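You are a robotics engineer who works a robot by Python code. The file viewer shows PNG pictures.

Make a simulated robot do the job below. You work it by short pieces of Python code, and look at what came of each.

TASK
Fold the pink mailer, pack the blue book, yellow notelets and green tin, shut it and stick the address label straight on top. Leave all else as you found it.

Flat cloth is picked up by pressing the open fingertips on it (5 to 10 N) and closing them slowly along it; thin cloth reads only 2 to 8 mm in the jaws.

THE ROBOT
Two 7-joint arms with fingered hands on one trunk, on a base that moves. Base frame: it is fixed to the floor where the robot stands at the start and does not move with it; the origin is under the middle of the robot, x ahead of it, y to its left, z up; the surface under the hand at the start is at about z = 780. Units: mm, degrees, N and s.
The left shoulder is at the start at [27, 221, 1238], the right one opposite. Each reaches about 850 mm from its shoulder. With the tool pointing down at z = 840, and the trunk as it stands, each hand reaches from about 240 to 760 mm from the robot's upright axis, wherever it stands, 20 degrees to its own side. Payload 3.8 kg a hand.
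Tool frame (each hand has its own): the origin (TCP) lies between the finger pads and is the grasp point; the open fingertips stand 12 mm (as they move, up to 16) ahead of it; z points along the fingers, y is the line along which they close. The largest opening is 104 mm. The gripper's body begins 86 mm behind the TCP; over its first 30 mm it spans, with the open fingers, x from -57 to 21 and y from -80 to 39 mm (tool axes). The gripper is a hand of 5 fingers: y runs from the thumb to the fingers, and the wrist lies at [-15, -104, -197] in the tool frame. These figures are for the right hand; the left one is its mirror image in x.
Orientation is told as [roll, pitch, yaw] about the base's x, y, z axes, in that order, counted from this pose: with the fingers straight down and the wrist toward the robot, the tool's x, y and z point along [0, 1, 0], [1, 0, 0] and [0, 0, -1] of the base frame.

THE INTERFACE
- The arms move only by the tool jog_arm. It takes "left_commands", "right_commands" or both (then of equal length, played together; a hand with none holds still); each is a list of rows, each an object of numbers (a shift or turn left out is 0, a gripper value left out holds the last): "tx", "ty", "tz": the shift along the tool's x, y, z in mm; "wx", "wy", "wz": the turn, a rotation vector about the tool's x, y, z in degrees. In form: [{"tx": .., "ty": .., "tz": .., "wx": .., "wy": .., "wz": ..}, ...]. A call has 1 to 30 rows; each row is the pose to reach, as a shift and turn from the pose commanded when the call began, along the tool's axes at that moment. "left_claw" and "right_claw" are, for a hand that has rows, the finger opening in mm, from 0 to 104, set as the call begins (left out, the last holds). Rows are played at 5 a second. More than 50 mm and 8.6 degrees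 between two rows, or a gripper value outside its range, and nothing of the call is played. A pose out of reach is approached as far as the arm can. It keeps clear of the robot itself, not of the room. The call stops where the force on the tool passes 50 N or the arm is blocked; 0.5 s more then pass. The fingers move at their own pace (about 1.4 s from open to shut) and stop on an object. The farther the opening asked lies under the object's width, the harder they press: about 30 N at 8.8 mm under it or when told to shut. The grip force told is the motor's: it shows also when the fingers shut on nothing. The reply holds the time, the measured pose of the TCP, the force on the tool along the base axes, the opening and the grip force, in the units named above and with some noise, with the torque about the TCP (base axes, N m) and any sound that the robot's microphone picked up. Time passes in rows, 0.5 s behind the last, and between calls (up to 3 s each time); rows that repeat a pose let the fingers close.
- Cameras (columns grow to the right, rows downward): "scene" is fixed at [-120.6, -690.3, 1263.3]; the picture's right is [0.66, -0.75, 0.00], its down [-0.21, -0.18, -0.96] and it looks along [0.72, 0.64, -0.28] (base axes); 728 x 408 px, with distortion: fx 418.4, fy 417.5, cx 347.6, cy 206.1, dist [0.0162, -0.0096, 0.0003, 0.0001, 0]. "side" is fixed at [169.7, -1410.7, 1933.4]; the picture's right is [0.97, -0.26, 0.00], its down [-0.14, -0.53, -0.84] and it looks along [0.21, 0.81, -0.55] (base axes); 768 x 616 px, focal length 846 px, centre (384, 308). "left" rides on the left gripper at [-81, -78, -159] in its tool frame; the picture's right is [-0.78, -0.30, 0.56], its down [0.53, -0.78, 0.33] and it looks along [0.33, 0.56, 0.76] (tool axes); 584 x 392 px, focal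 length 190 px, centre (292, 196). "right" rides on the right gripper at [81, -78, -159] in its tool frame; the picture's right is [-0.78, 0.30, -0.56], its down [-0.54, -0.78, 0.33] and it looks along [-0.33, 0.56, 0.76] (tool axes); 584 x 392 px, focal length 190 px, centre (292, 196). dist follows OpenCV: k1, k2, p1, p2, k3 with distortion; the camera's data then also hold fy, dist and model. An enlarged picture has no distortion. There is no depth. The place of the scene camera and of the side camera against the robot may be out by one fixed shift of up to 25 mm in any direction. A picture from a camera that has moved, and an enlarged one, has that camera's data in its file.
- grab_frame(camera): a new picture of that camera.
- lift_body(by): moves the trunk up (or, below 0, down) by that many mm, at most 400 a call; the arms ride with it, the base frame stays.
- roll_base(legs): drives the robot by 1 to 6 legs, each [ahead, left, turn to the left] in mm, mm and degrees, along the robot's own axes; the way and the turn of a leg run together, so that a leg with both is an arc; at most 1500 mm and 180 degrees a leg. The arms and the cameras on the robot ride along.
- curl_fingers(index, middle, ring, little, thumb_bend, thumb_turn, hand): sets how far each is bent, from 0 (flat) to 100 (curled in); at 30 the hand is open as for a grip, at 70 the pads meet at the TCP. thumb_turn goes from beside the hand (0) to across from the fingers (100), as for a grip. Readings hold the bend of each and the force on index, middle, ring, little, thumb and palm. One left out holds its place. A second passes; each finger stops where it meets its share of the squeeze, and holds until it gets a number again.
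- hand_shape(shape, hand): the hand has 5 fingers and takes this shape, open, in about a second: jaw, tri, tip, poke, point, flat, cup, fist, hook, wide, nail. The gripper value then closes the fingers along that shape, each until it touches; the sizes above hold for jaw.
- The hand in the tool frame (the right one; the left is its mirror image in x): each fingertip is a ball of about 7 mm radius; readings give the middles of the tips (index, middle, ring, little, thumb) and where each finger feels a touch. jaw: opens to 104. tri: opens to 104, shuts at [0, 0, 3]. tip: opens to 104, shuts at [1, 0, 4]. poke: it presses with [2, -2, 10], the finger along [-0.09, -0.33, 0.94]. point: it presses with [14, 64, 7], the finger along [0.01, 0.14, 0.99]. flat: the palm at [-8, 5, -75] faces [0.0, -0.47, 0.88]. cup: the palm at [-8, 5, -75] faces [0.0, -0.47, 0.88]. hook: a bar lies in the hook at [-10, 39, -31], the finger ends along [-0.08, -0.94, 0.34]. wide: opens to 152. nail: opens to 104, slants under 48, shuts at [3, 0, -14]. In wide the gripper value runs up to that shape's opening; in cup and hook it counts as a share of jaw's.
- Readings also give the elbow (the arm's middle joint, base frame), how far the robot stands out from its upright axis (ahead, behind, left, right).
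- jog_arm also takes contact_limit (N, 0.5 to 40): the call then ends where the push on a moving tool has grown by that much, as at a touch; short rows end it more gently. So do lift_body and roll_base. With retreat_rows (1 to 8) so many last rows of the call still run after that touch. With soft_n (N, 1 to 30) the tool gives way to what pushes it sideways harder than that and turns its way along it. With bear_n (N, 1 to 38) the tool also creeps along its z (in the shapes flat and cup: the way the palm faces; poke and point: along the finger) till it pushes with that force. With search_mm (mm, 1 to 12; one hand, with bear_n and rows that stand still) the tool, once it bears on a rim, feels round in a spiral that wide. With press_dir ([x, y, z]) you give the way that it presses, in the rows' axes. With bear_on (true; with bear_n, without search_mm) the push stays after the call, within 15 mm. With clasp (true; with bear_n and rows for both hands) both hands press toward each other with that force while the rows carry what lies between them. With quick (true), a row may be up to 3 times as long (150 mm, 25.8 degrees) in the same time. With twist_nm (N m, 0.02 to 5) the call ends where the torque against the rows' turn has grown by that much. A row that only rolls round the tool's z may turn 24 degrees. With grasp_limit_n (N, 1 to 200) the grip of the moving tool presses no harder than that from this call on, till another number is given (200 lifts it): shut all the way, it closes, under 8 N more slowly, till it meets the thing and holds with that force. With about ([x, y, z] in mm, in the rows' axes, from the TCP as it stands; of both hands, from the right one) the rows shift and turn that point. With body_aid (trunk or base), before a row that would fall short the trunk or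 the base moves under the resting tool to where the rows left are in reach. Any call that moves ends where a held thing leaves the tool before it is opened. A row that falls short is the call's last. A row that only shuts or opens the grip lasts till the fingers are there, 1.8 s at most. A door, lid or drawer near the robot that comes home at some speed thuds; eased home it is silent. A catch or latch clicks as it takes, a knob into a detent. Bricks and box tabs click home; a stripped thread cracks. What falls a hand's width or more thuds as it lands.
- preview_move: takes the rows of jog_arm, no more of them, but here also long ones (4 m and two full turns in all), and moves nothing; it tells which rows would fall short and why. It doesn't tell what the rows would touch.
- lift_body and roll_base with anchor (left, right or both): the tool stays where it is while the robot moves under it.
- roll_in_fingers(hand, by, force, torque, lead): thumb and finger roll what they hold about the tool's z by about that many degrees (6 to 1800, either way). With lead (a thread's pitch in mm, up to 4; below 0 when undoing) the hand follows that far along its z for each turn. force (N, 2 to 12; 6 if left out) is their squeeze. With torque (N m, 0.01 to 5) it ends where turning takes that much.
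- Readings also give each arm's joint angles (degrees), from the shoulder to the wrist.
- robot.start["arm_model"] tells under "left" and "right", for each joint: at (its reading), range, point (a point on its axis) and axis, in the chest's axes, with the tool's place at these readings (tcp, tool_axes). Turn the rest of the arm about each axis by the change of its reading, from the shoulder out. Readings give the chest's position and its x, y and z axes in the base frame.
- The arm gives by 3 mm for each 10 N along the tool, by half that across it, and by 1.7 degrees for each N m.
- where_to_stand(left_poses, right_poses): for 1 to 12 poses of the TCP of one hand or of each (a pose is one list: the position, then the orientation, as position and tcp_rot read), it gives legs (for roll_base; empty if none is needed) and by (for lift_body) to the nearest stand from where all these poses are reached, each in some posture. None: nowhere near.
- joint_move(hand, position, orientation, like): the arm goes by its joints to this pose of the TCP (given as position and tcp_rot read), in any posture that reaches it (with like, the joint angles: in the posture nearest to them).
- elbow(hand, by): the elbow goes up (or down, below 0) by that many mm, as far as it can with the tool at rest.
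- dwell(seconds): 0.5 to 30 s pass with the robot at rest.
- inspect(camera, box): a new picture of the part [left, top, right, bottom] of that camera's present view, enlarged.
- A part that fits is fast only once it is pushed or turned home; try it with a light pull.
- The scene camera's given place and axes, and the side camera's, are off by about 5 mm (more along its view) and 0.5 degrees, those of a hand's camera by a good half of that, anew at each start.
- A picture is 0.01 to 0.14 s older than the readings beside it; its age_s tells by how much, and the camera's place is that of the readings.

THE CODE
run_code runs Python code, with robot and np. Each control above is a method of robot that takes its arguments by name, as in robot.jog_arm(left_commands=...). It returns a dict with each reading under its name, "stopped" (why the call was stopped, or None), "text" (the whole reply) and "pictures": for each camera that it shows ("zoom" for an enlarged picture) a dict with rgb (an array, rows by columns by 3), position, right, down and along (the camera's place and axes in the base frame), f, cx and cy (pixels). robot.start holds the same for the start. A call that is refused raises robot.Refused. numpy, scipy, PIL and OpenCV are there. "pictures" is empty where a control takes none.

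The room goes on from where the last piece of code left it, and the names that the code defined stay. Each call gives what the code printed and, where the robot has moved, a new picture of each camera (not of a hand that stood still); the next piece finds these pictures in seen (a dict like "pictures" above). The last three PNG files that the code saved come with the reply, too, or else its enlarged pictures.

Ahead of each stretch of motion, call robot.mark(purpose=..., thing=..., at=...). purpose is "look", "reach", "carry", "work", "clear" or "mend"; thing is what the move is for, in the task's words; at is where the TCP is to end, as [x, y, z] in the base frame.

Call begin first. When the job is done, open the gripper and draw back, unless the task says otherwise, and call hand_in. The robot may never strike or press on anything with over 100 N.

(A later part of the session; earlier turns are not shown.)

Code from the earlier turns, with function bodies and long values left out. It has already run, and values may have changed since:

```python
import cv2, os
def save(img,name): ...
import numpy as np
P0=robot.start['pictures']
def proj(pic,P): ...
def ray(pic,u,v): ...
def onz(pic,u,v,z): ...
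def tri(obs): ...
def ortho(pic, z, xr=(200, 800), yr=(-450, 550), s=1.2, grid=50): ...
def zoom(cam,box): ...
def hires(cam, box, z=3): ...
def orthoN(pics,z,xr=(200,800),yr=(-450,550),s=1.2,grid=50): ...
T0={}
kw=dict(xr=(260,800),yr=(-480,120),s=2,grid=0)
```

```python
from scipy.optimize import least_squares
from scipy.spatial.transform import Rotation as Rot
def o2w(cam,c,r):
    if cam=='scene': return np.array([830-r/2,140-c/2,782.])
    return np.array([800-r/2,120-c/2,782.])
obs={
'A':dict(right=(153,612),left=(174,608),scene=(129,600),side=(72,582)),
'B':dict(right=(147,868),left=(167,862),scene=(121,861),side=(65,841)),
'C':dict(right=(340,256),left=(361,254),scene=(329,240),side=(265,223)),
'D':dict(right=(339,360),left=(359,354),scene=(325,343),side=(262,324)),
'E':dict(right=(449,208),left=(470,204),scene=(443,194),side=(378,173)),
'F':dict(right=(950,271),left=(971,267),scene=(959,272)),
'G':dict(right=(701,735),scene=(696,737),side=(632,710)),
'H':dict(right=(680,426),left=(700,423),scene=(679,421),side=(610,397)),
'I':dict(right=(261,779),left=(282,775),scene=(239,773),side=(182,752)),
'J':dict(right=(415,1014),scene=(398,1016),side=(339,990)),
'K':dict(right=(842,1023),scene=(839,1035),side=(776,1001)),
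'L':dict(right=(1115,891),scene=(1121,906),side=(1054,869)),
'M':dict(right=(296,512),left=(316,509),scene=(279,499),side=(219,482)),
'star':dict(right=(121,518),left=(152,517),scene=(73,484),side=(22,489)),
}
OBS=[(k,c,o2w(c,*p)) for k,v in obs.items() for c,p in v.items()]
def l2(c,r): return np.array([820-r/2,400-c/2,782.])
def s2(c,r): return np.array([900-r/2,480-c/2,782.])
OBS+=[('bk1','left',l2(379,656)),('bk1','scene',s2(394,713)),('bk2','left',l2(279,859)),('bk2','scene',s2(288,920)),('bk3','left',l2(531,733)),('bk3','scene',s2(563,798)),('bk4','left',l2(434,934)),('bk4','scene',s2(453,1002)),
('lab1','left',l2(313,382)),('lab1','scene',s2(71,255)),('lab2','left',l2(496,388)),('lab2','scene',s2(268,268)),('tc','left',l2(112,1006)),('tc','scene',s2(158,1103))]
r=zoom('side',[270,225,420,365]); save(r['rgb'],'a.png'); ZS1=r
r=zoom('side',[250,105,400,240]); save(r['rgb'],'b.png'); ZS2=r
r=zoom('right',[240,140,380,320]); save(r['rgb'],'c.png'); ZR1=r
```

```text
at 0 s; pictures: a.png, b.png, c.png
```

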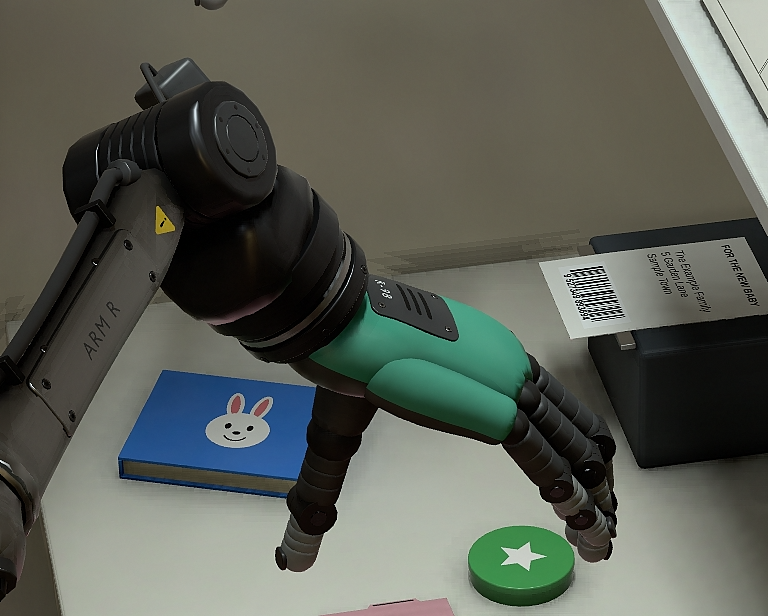

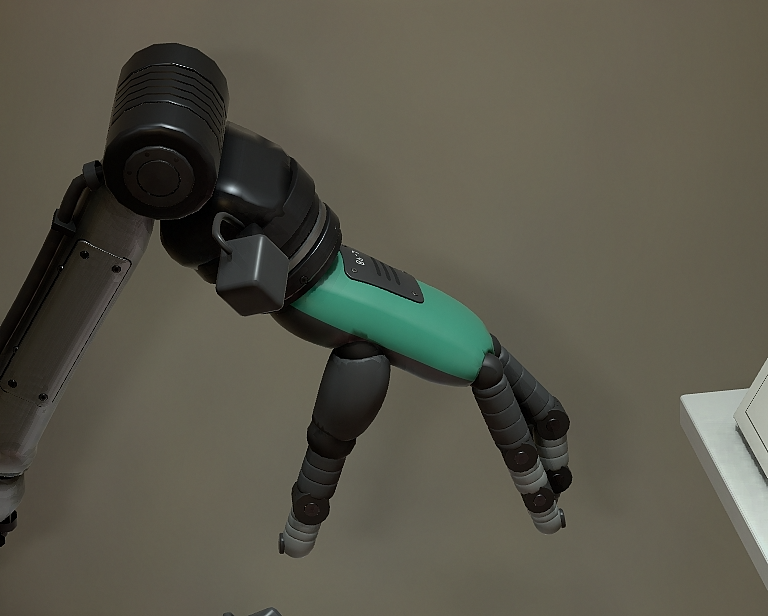

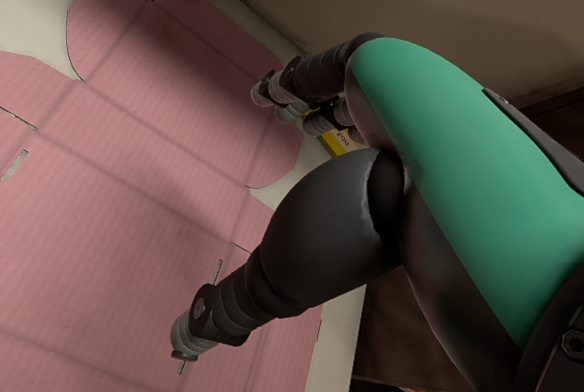

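```python
R0=np.array([[0,1,0],[1,0,0],[0,0,-1.]]).T
def rpy2R(rpy): return Rot.from_euler('xyz',rpy,degrees=True).as_matrix()@R0
def R2rpy(R): return Rot.from_matrix(R@R0.T).as_euler('xyz',degrees=True)
S=robot.start
def tipsW(r,h):
    R=rpy2R(r[h+'_tcp_rot']); return np.array(r[h+'_position'])+np.array(r[h+'_fingertips'])@R.T
def marks(pic,pts,col=(255,0,0),rad=None,im=None):
    im=np.ascontiguousarray(pic['rgb']).astype(np.uint8).copy() if im is None else im
    for p in pts:
        u,v=proj(pic,p)
        d=(np.array(p)-pic['position'])@pic['along']
        cv2.circle(im,(int(round(float(u))),int(round(float(v)))),2 if rad is None else int(rad*pic['f']/d),col,1,cv2.LINE_AA)
    return im
ZR2=zoom('right',[245,280,285,310]); ZL2=zoom('left',[300,280,340,310]); ZR3=zoom('right',[285,160,345,200]);ZL3=zoom('left',[240,160,300,200])
im=np.vstack([np.hstack([marks(ZR2,tipsW(S,'right'),rad=7),marks(ZL2,tipsW(S,'left'),rad=7)]),np.hstack([marks(ZR3,tipsW(S,'right'),rad=7),marks(ZL3,tipsW(S,'left'),rad=7)])])
save(im,'a.png')
ZS3=zoom('side',[295,195,375,235]);ZS4=zoom('side',[315,320,405,365])
save(np.hstack([marks(ZS3,tipsW(S,'left'),rad=7),marks(ZS4,tipsW(S,'right'),rad=7)]),'b.png')
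```

```text
at 0 s; pictures: a.png, b.png
```

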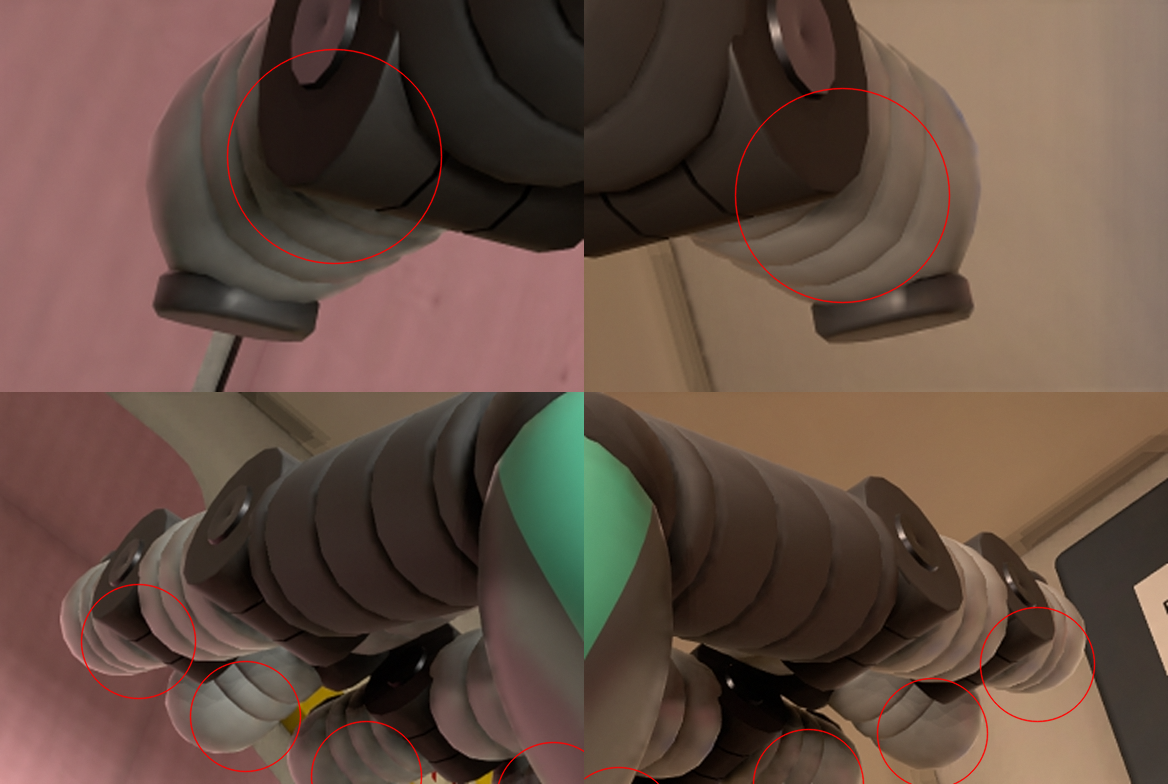

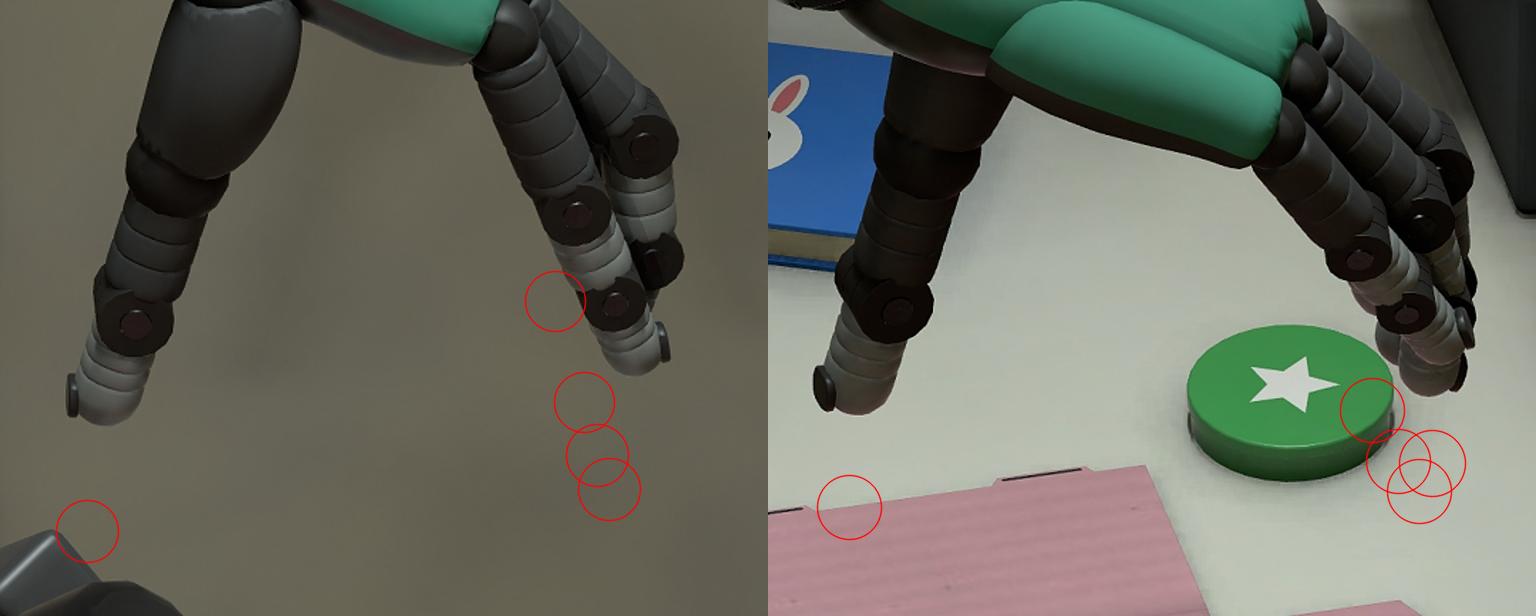

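```python
def camR(pic): return np.stack([pic['right'],pic['down'],pic['along']],1)
def nray(pic,u,v):
    o,d=ray(pic,u,v); c=camR(pic).T@d; return c/c[2]
def nworld(pic,P):
    c=np.linalg.solve(camR(pic),np.array(P)-pic['position']); return c/c[2]
cams=['right','left','scene','side']
def corrected(pic,x):
    # x: dpos(3, camera axes), drot(3 deg, camera axes)
    q=dict(pic); R=camR(pic); q['position']=np.array(pic['position'])+R@x[:3]
    R2=R@Rot.from_rotvec(np.radians(x[3:6])).as_matrix()
    q['right'],q['down'],q['along']=R2.T
    return q
O=[(k,c,nworld(P0[c],P)) for k,c,P in OBS]
def tw(h,p):
    p=np.array(p,float)
    if h=='left': p=p*[-1,1,1]
    return np.array(S[h+'_position'])+rpy2R(S[h+'_tcp_rot'])@p
TH=[0,-59.3,2];IX=[6.3,58,3.3];MD=[-11,58.9,4]
AN=[('right',nray(ZR2,254,180),tw('right',TH)),('left',nray(ZL2,873-584,182),tw('left',TH)),
('right',nray(ZR3,118,620-392),tw('right',IX)),('right',nray(ZR3,220,700-392),tw('right',MD)),
('left',nray(ZL3,1030-584,637-392),tw('left',IX)),('left',nray(ZL3,926-584,714-392),tw('left',MD)),
('side',nray(ZS3,107,394),tw('left',TH)),('side',nray(ZS3,632,344),tw('left',IX)),('side',nray(ZS4,90,383),tw('right',TH))]
keys=sorted(set(k for k,c,n in O))
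init={k:np.mean([P for kk,c,P in OBS if kk==k],0) for k in keys}
flat=list('ABCDEFGHIJKLM')
def res(x,show=False):
    C={c:corrected(P0[c],x[6*i:6*i+6]) for i,c in enumerate(cams)}
    sh=x[24:27]; zt=x[27]; pts={k:x[28+3*i:31+3*i] for i,k in enumerate(keys)}
    r=[]
    def e(c,n,P):
        d=camR(C[c])@n; d/=np.linalg.norm(d); v=P-C[c]['position']; return v-d*(v@d)
    for k,c,n in O: r+=list(e(c,n,pts[k])/0.4)
    for c,n,P in AN:
        ee=e(c,n,P); r+=list(ee/0.8)
        if show: print(c,ee.round(1))
    for i,c in enumerate(cams):
        xx=x[6*i:6*i+6]
        if i<2: r+=list(xx[:3]/3)+list(xx[3:]/0.3)
        else: r+=list((xx[:3]-camR(P0[c]).T@sh)/np.array([5,5,8]))+list(xx[3:]/0.5)
    r+=list(sh/15)
    for k in flat: r.append((pts[k][2]-zt)/1.0)
    r.append((zt-783)/5)
    if show:
        for k in keys: print(k,pts[k].round(1))
    return np.array(r)
x0=np.concatenate([np.zeros(27),[782],*[init[k] for k in keys]])
sol=least_squares(res,x0); print(sol.cost, sol.x[:24].reshape(4,6).round(2),sol.x[24:28].round(1)); _=res(sol.x,True)
CORR={c:sol.x[6*i:6*i+6].copy() for i,c in enumerate(cams)}
```

```text
26.84653565001917 [[ 2.92  2.26  5.72  0.04  0.04 -0.1 ]
 [ 0.05  1.79  3.06 -0.2   0.03 -0.08]
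 [ 6.1  12.08 -5.53 -0.39 -0.45 -0.68]
 [ 0.74 12.28 11.2  -0.54 -0.15 -0.27]] [ 2.000e-01 -4.700e+00 -1.170e+01  7.837e+02]
right [ 0.8 -0.4  0.3]
left [0.3 0.9 0.5]
right [-0.2  0.1 -0.2]
right [ 0.3 -0.1  0.3]
left [-0.3 -0.2 -0.3]
left [ 0.1 -0.2 -0. ]
side [-0.8  0.1  0. ]
side [-0.3 -0.6 -1.3]
side [0.3 0.2 0.3]
A [494.2  35.7 783.5]
B [368.4  38.5 783.3]
C [669.7 -56.4 783.6]
D [619.8 -55.6 783.5]
E [ 694.4 -110.1  783.2]
F [ 663.5 -357.4  783.7]
G [ 433.9 -234.6  784. ]
H [ 586.3 -224.1  784.1]
I [411.8 -17.9 783.8]
J [296.5 -94.  783.7]
K [ 292.2 -304.4  783.6]
L [ 357.5 -439.   783.9]
M [543.6 -34.8 783.6]
bk1 [487.  208.1 794.7]
bk2 [389.3 256.  794.4]
bk3 [451.1 134.5 792.8]
bk4 [353.3 181.2 794. ]
lab1 [587.7 217.6 855.4]
lab2 [586.1 141.7 854.6]
star [536.   47.4 792.9]
tc [315.7 344.8 780.4]
at 0 s; pictures: none, as the robot has not moved
```

```python
def C(pic,cam): return corrected(pic,CORR[cam])
def Z(cam,box): return C(zoom(cam,box),cam)
def G(cam): return C(robot.grab_frame(camera=cam)['pictures'][cam],cam)
def HR(cam,box,z=3): return [C(p,cam) for p in hires(cam,box,z)]
T0c={c:[C(p,c) for p in T0[c]] for c in cams}
P0c={c:C(P0[c],c) for c in cams}
save(orthoN(T0c['scene'],783.6,xr=(270,800),yr=(-490,90),s=2.4,grid=20),'a.png')
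save(cv2.resize(P0['side']['rgb'],None,fx=2,fy=2,interpolation=cv2.INTER_CUBIC),'b.png')
save(cv2.resize(P0['scene']['rgb'],None,fx=2,fy=2,interpolation=cv2.INTER_CUBIC),'c.png')
```

```text
at 0 s; pictures: a.png, b.png, c.png
```

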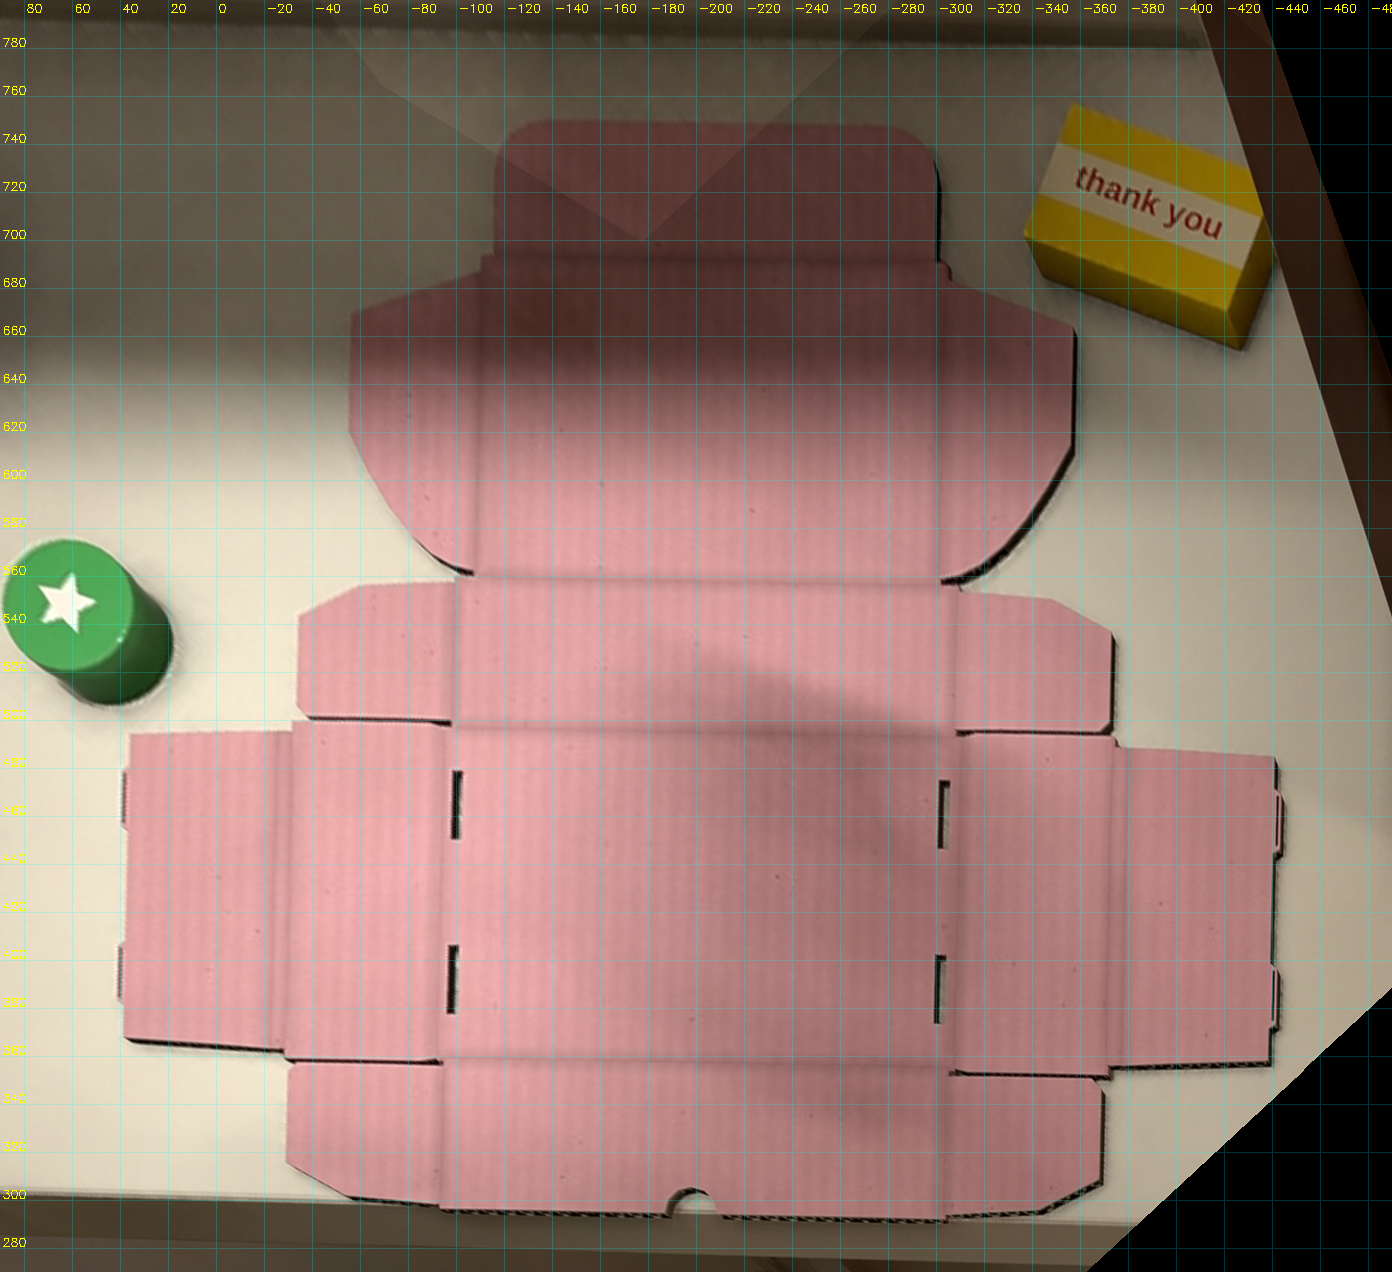

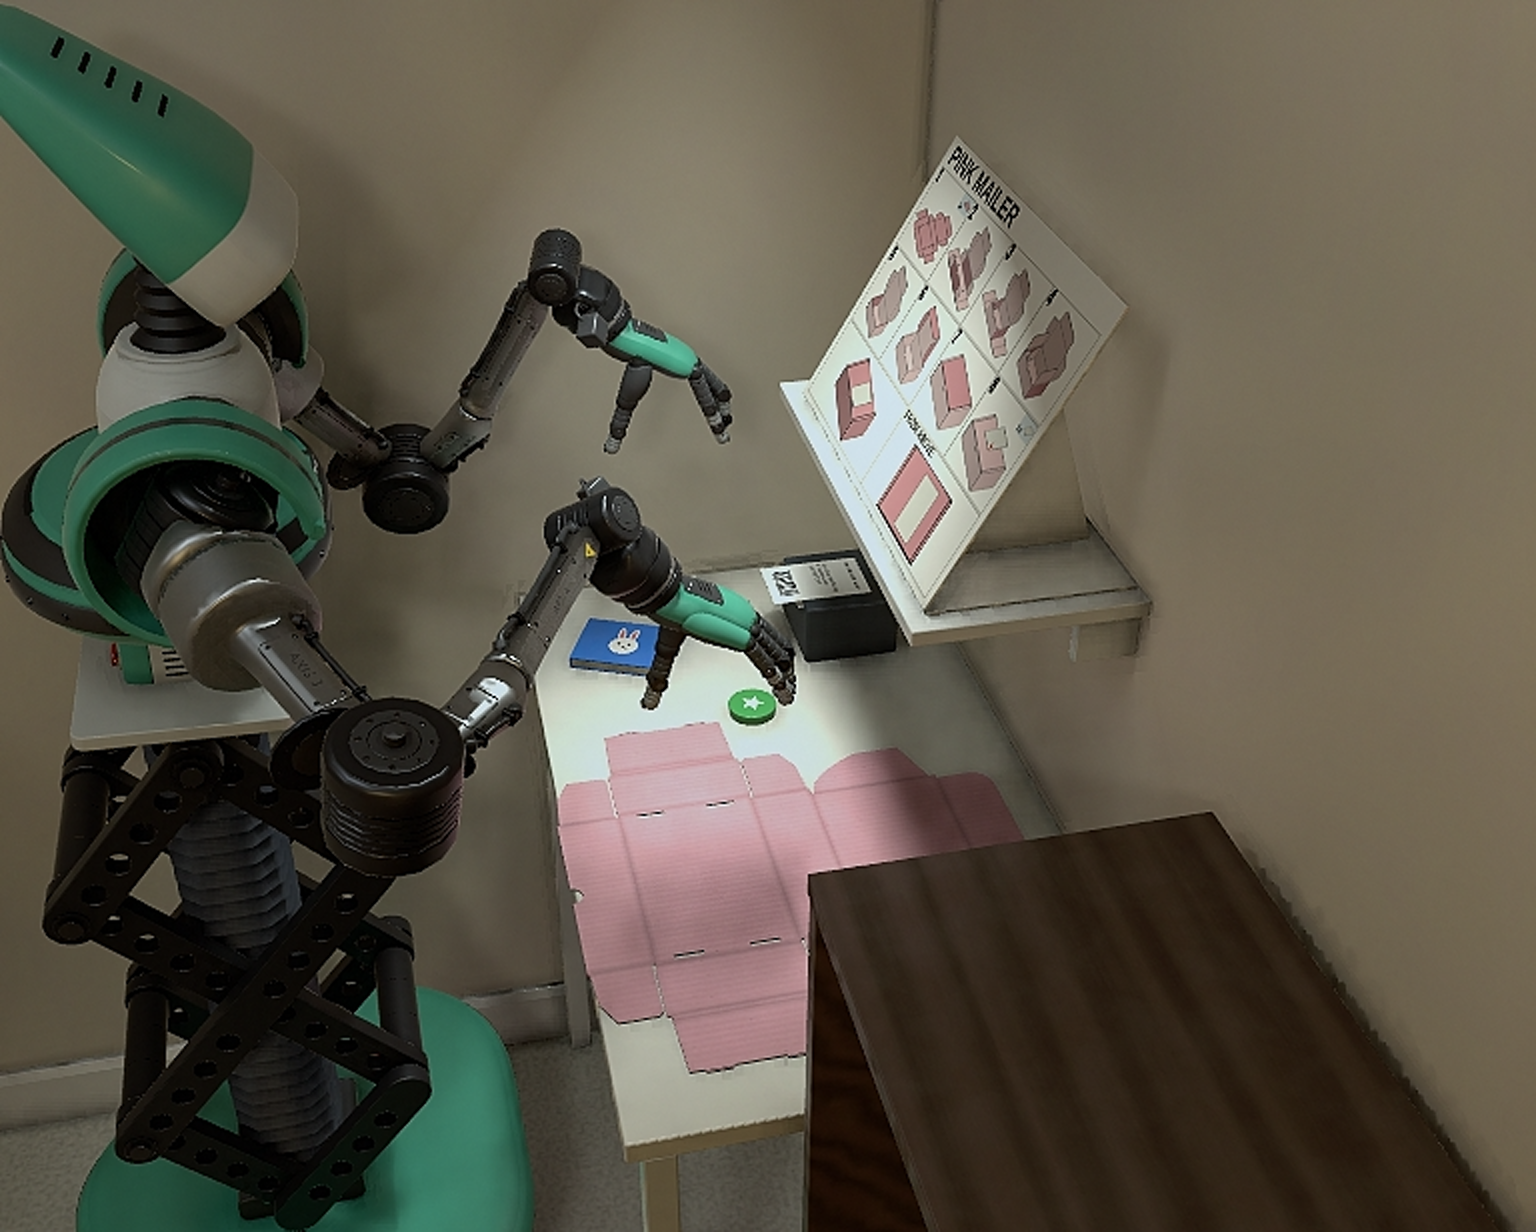

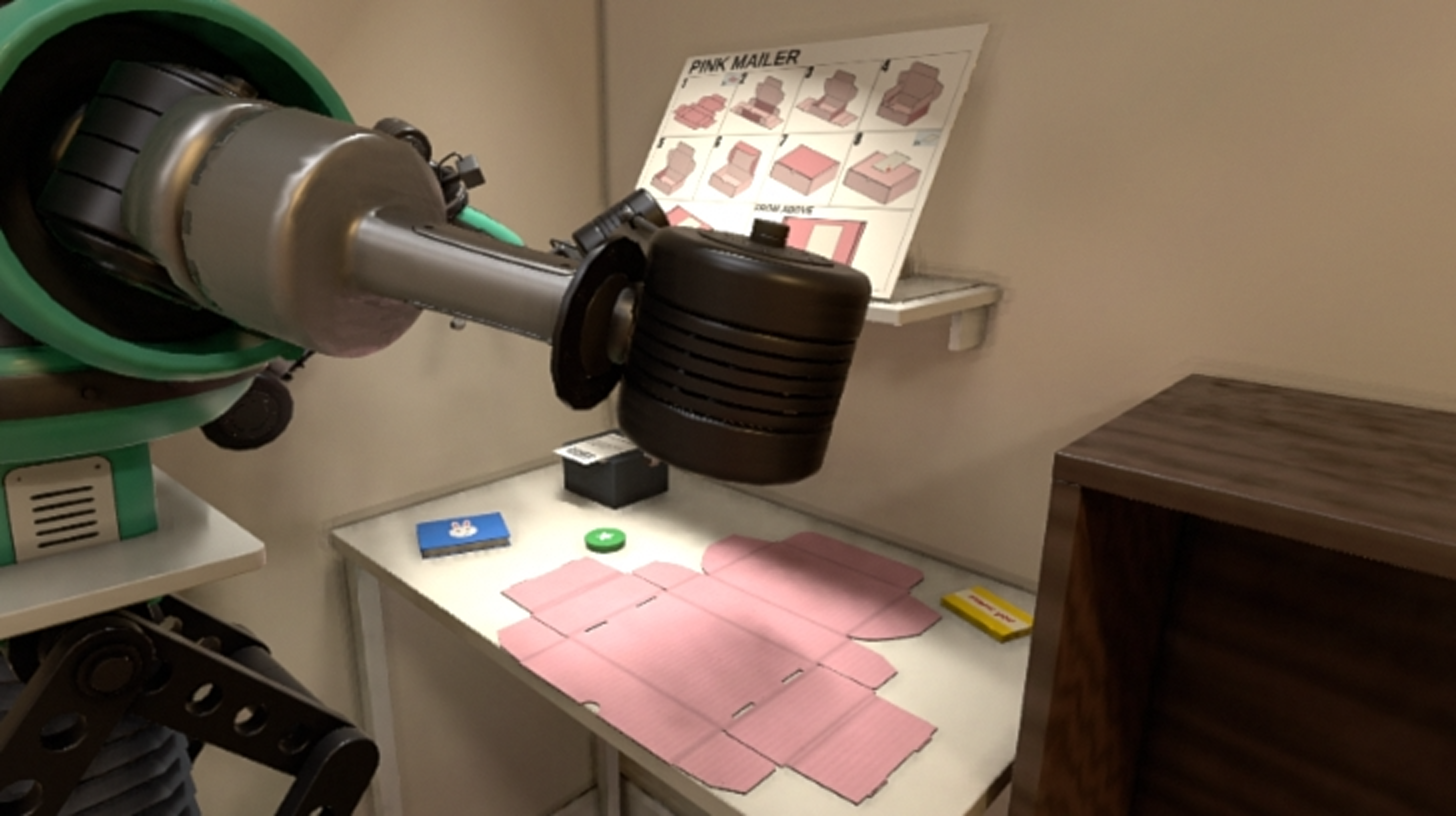

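```python
sd,sc=P0c['side'],P0c['scene']
print('shelf front right top',tri([(sd,914/2,632/2),(sc,900/2,308/2)]))
print('shelf back right top',tri([(sd,1151/2,601/2),(sc,998/2,286/2)]))
print('shelf front left',tri([(sd,780/2,384/2),(P0c['left'],236,125)]))
print('cab front left top',tri([(sd,808/2,875/2),(sc,1057/2,455/2)]))
print('cab back left top',tri([(sd,1212/2,813/2),(sc,1195/2,374/2)]))
print('card top right',tri([(sd,1127/2,307/2),(sc,989/2,23/2)]))
print('card bot right',tri([(sd,925/2,612/2),(sc,890/2,298/2)]))
print('table front right',onz(sd,625/2,1147/2,780.5))
a=Z('scene',[400,345,480,408]); b=Z('scene',[245,295,325,365]); c=Z('side',[270,270,460,370])
save(a['rgb'],'a.png');save(b['rgb'],'b.png');save(Z('side',[370,265,460,340])['rgb'],'c.png')
```

```text
shelf front right top (array([ 580.70255138, -322.46422503, 1126.82131233]), [0.8, 0.8])
shelf back right top (array([ 791.34042763, -326.78425213, 1126.69345635]), [1.7, 1.7])
shelf front left (array([ 594.75035729,  156.26608943, 1125.8802948 ]), [2.4, 2.4])
cab front left top (array([ 433.99669304, -524.70580225, 1069.25005403]), [0.5, 0.5])
cab back left top (array([ 751.63251471, -536.28689786, 1070.81162171]), [0.1, 0.1])
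card top right (array([ 744.39997154, -306.15754852, 1390.38578887]), [0.7, 0.7])
card bot right (array([ 596.5315344 , -302.92581755, 1131.9652899 ]), [1.3, 1.3])
table front right [ 289.82751835 -499.1315206   780.5       ]
at 0 s; pictures: a.png, b.png, c.png
```

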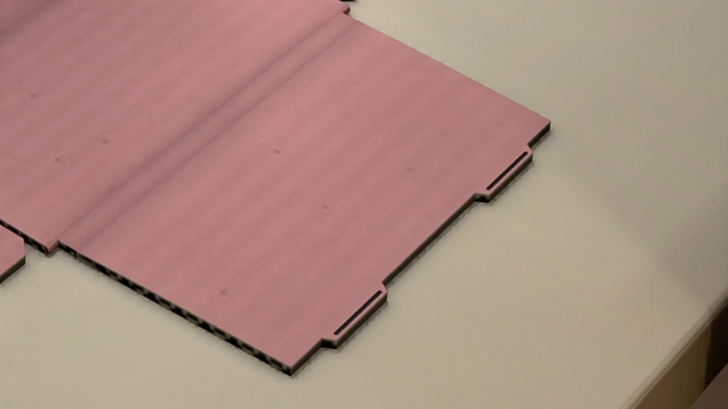

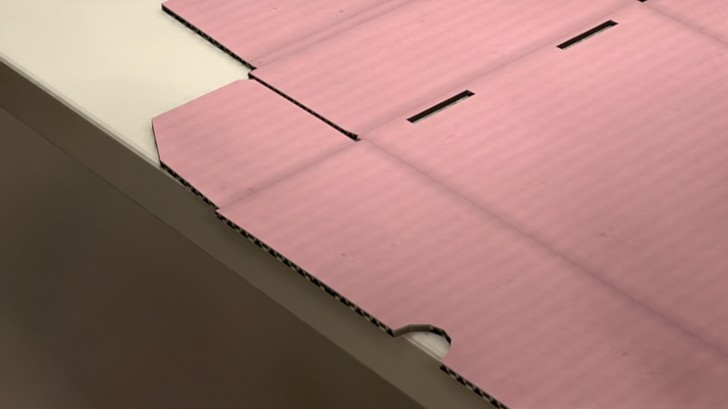

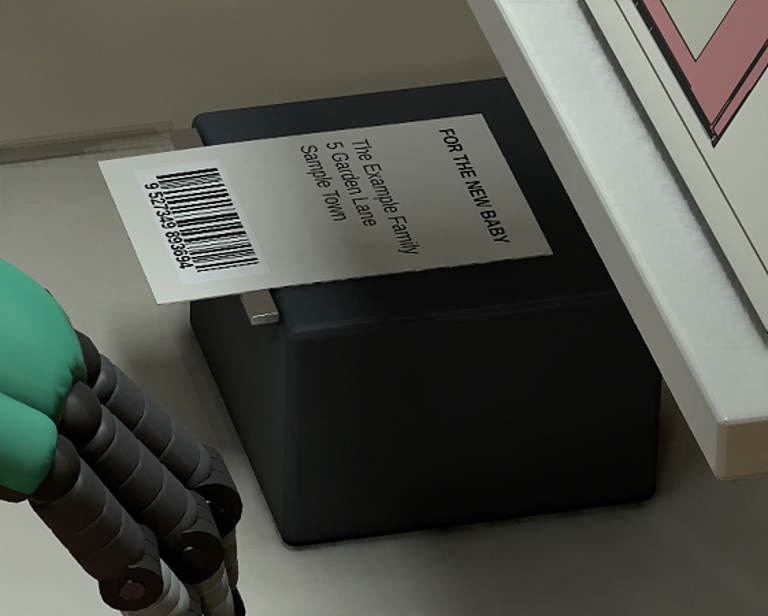

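```python
BOX=dict(c=np.array([426.4,-201.0]),yaw=-1.15)
ZT=780.5; ZB=783.6
def Rz(a): return Rot.from_euler('z',a,degrees=True).as_matrix()
def B(u,v,h,box=None):
    box=box or BOX
    return Rz(box['yaw'])@np.array([u,v,0.])+np.array([box['c'][0],box['c'][1],ZB+h])
def Binv(P,box=None):
    box=box or BOX
    return (np.asarray(P)-np.array([box['c'][0],box['c'][1],ZB]))@Rz(box['yaw'])
def orthoB(pics,h=0,ur=(-150,340),vr=(-260,260),s=2.5,grid=20):
    Hh=int((ur[1]-ur[0])*s);W=int((vr[1]-vr[0])*s)
    U=ur[1]-np.arange(Hh)/s; V=vr[1]-np.arange(W)/s
    UU,VV=np.meshgrid(U,V,indexing='ij'); PP=np.stack([UU,VV,np.zeros_like(UU)],-1)@Rz(BOX['yaw']).T+np.array([*BOX['c'],ZB+h])
    im=np.zeros((Hh,W,3),np.uint8); best=np.zeros((Hh,W))
    for pic in pics:
        uv=proj(pic,PP).astype(np.float32); hh,w=pic['rgb'].shape[:2]
        m=np.minimum(np.minimum(uv[...,0],w-1-uv[...,0]),np.minimum(uv[...,1],hh-1-uv[...,1]))
        t=cv2.remap(np.ascontiguousarray(pic['rgb']).astype(np.uint8),uv[...,0],uv[...,1],cv2.INTER_CUBIC)
        sel=m>best; im[sel]=t[sel]; best[sel]=m[sel]
    if grid:
        for x in range(int(np.ceil(ur[0]/grid)*grid),int(ur[1]),grid):
            r=int(round((ur[1]-x)*s)); cv2.putText(im,str(x),(2,r+4),0,0.4,(255,255,0),1)
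            for y in range(int(np.ceil(vr[0]/grid)*grid),int(vr[1]),grid):
                c=int(round((vr[1]-y)*s)); cv2.circle(im,(c,r),1,(0,255,255),-1)
        for y in range(int(np.ceil(vr[0]/grid)*grid),int(vr[1]),grid):
            c=int(round((vr[1]-y)*s)); cv2.putText(im,str(y),(c-12,12),0,0.4,(255,255,0),1)
    return im
save(orthoB(T0c['right']),'a.png'); save(orthoB(T0c['side']),'b.png')
# robot base outline at a few heights
save(np.hstack([ortho(P0c['side'],z,xr=(-300,500),yr=(-600,500),s=0.7,grid=100) for z in (0,250)]),'c.png')
print('platform',tri([(sc,263/2,545/2),(sd,290/2,725/2)]), onz(sd,75/2,745/2,1000))
```

```text
platform (array([  62.87709241, -156.79447913, 1008.68840509]), [3.8, 3.8]) [-117.87551793 -133.05949182 1000.        ]
at 0 s; pictures: a.png, b.png, c.png
```

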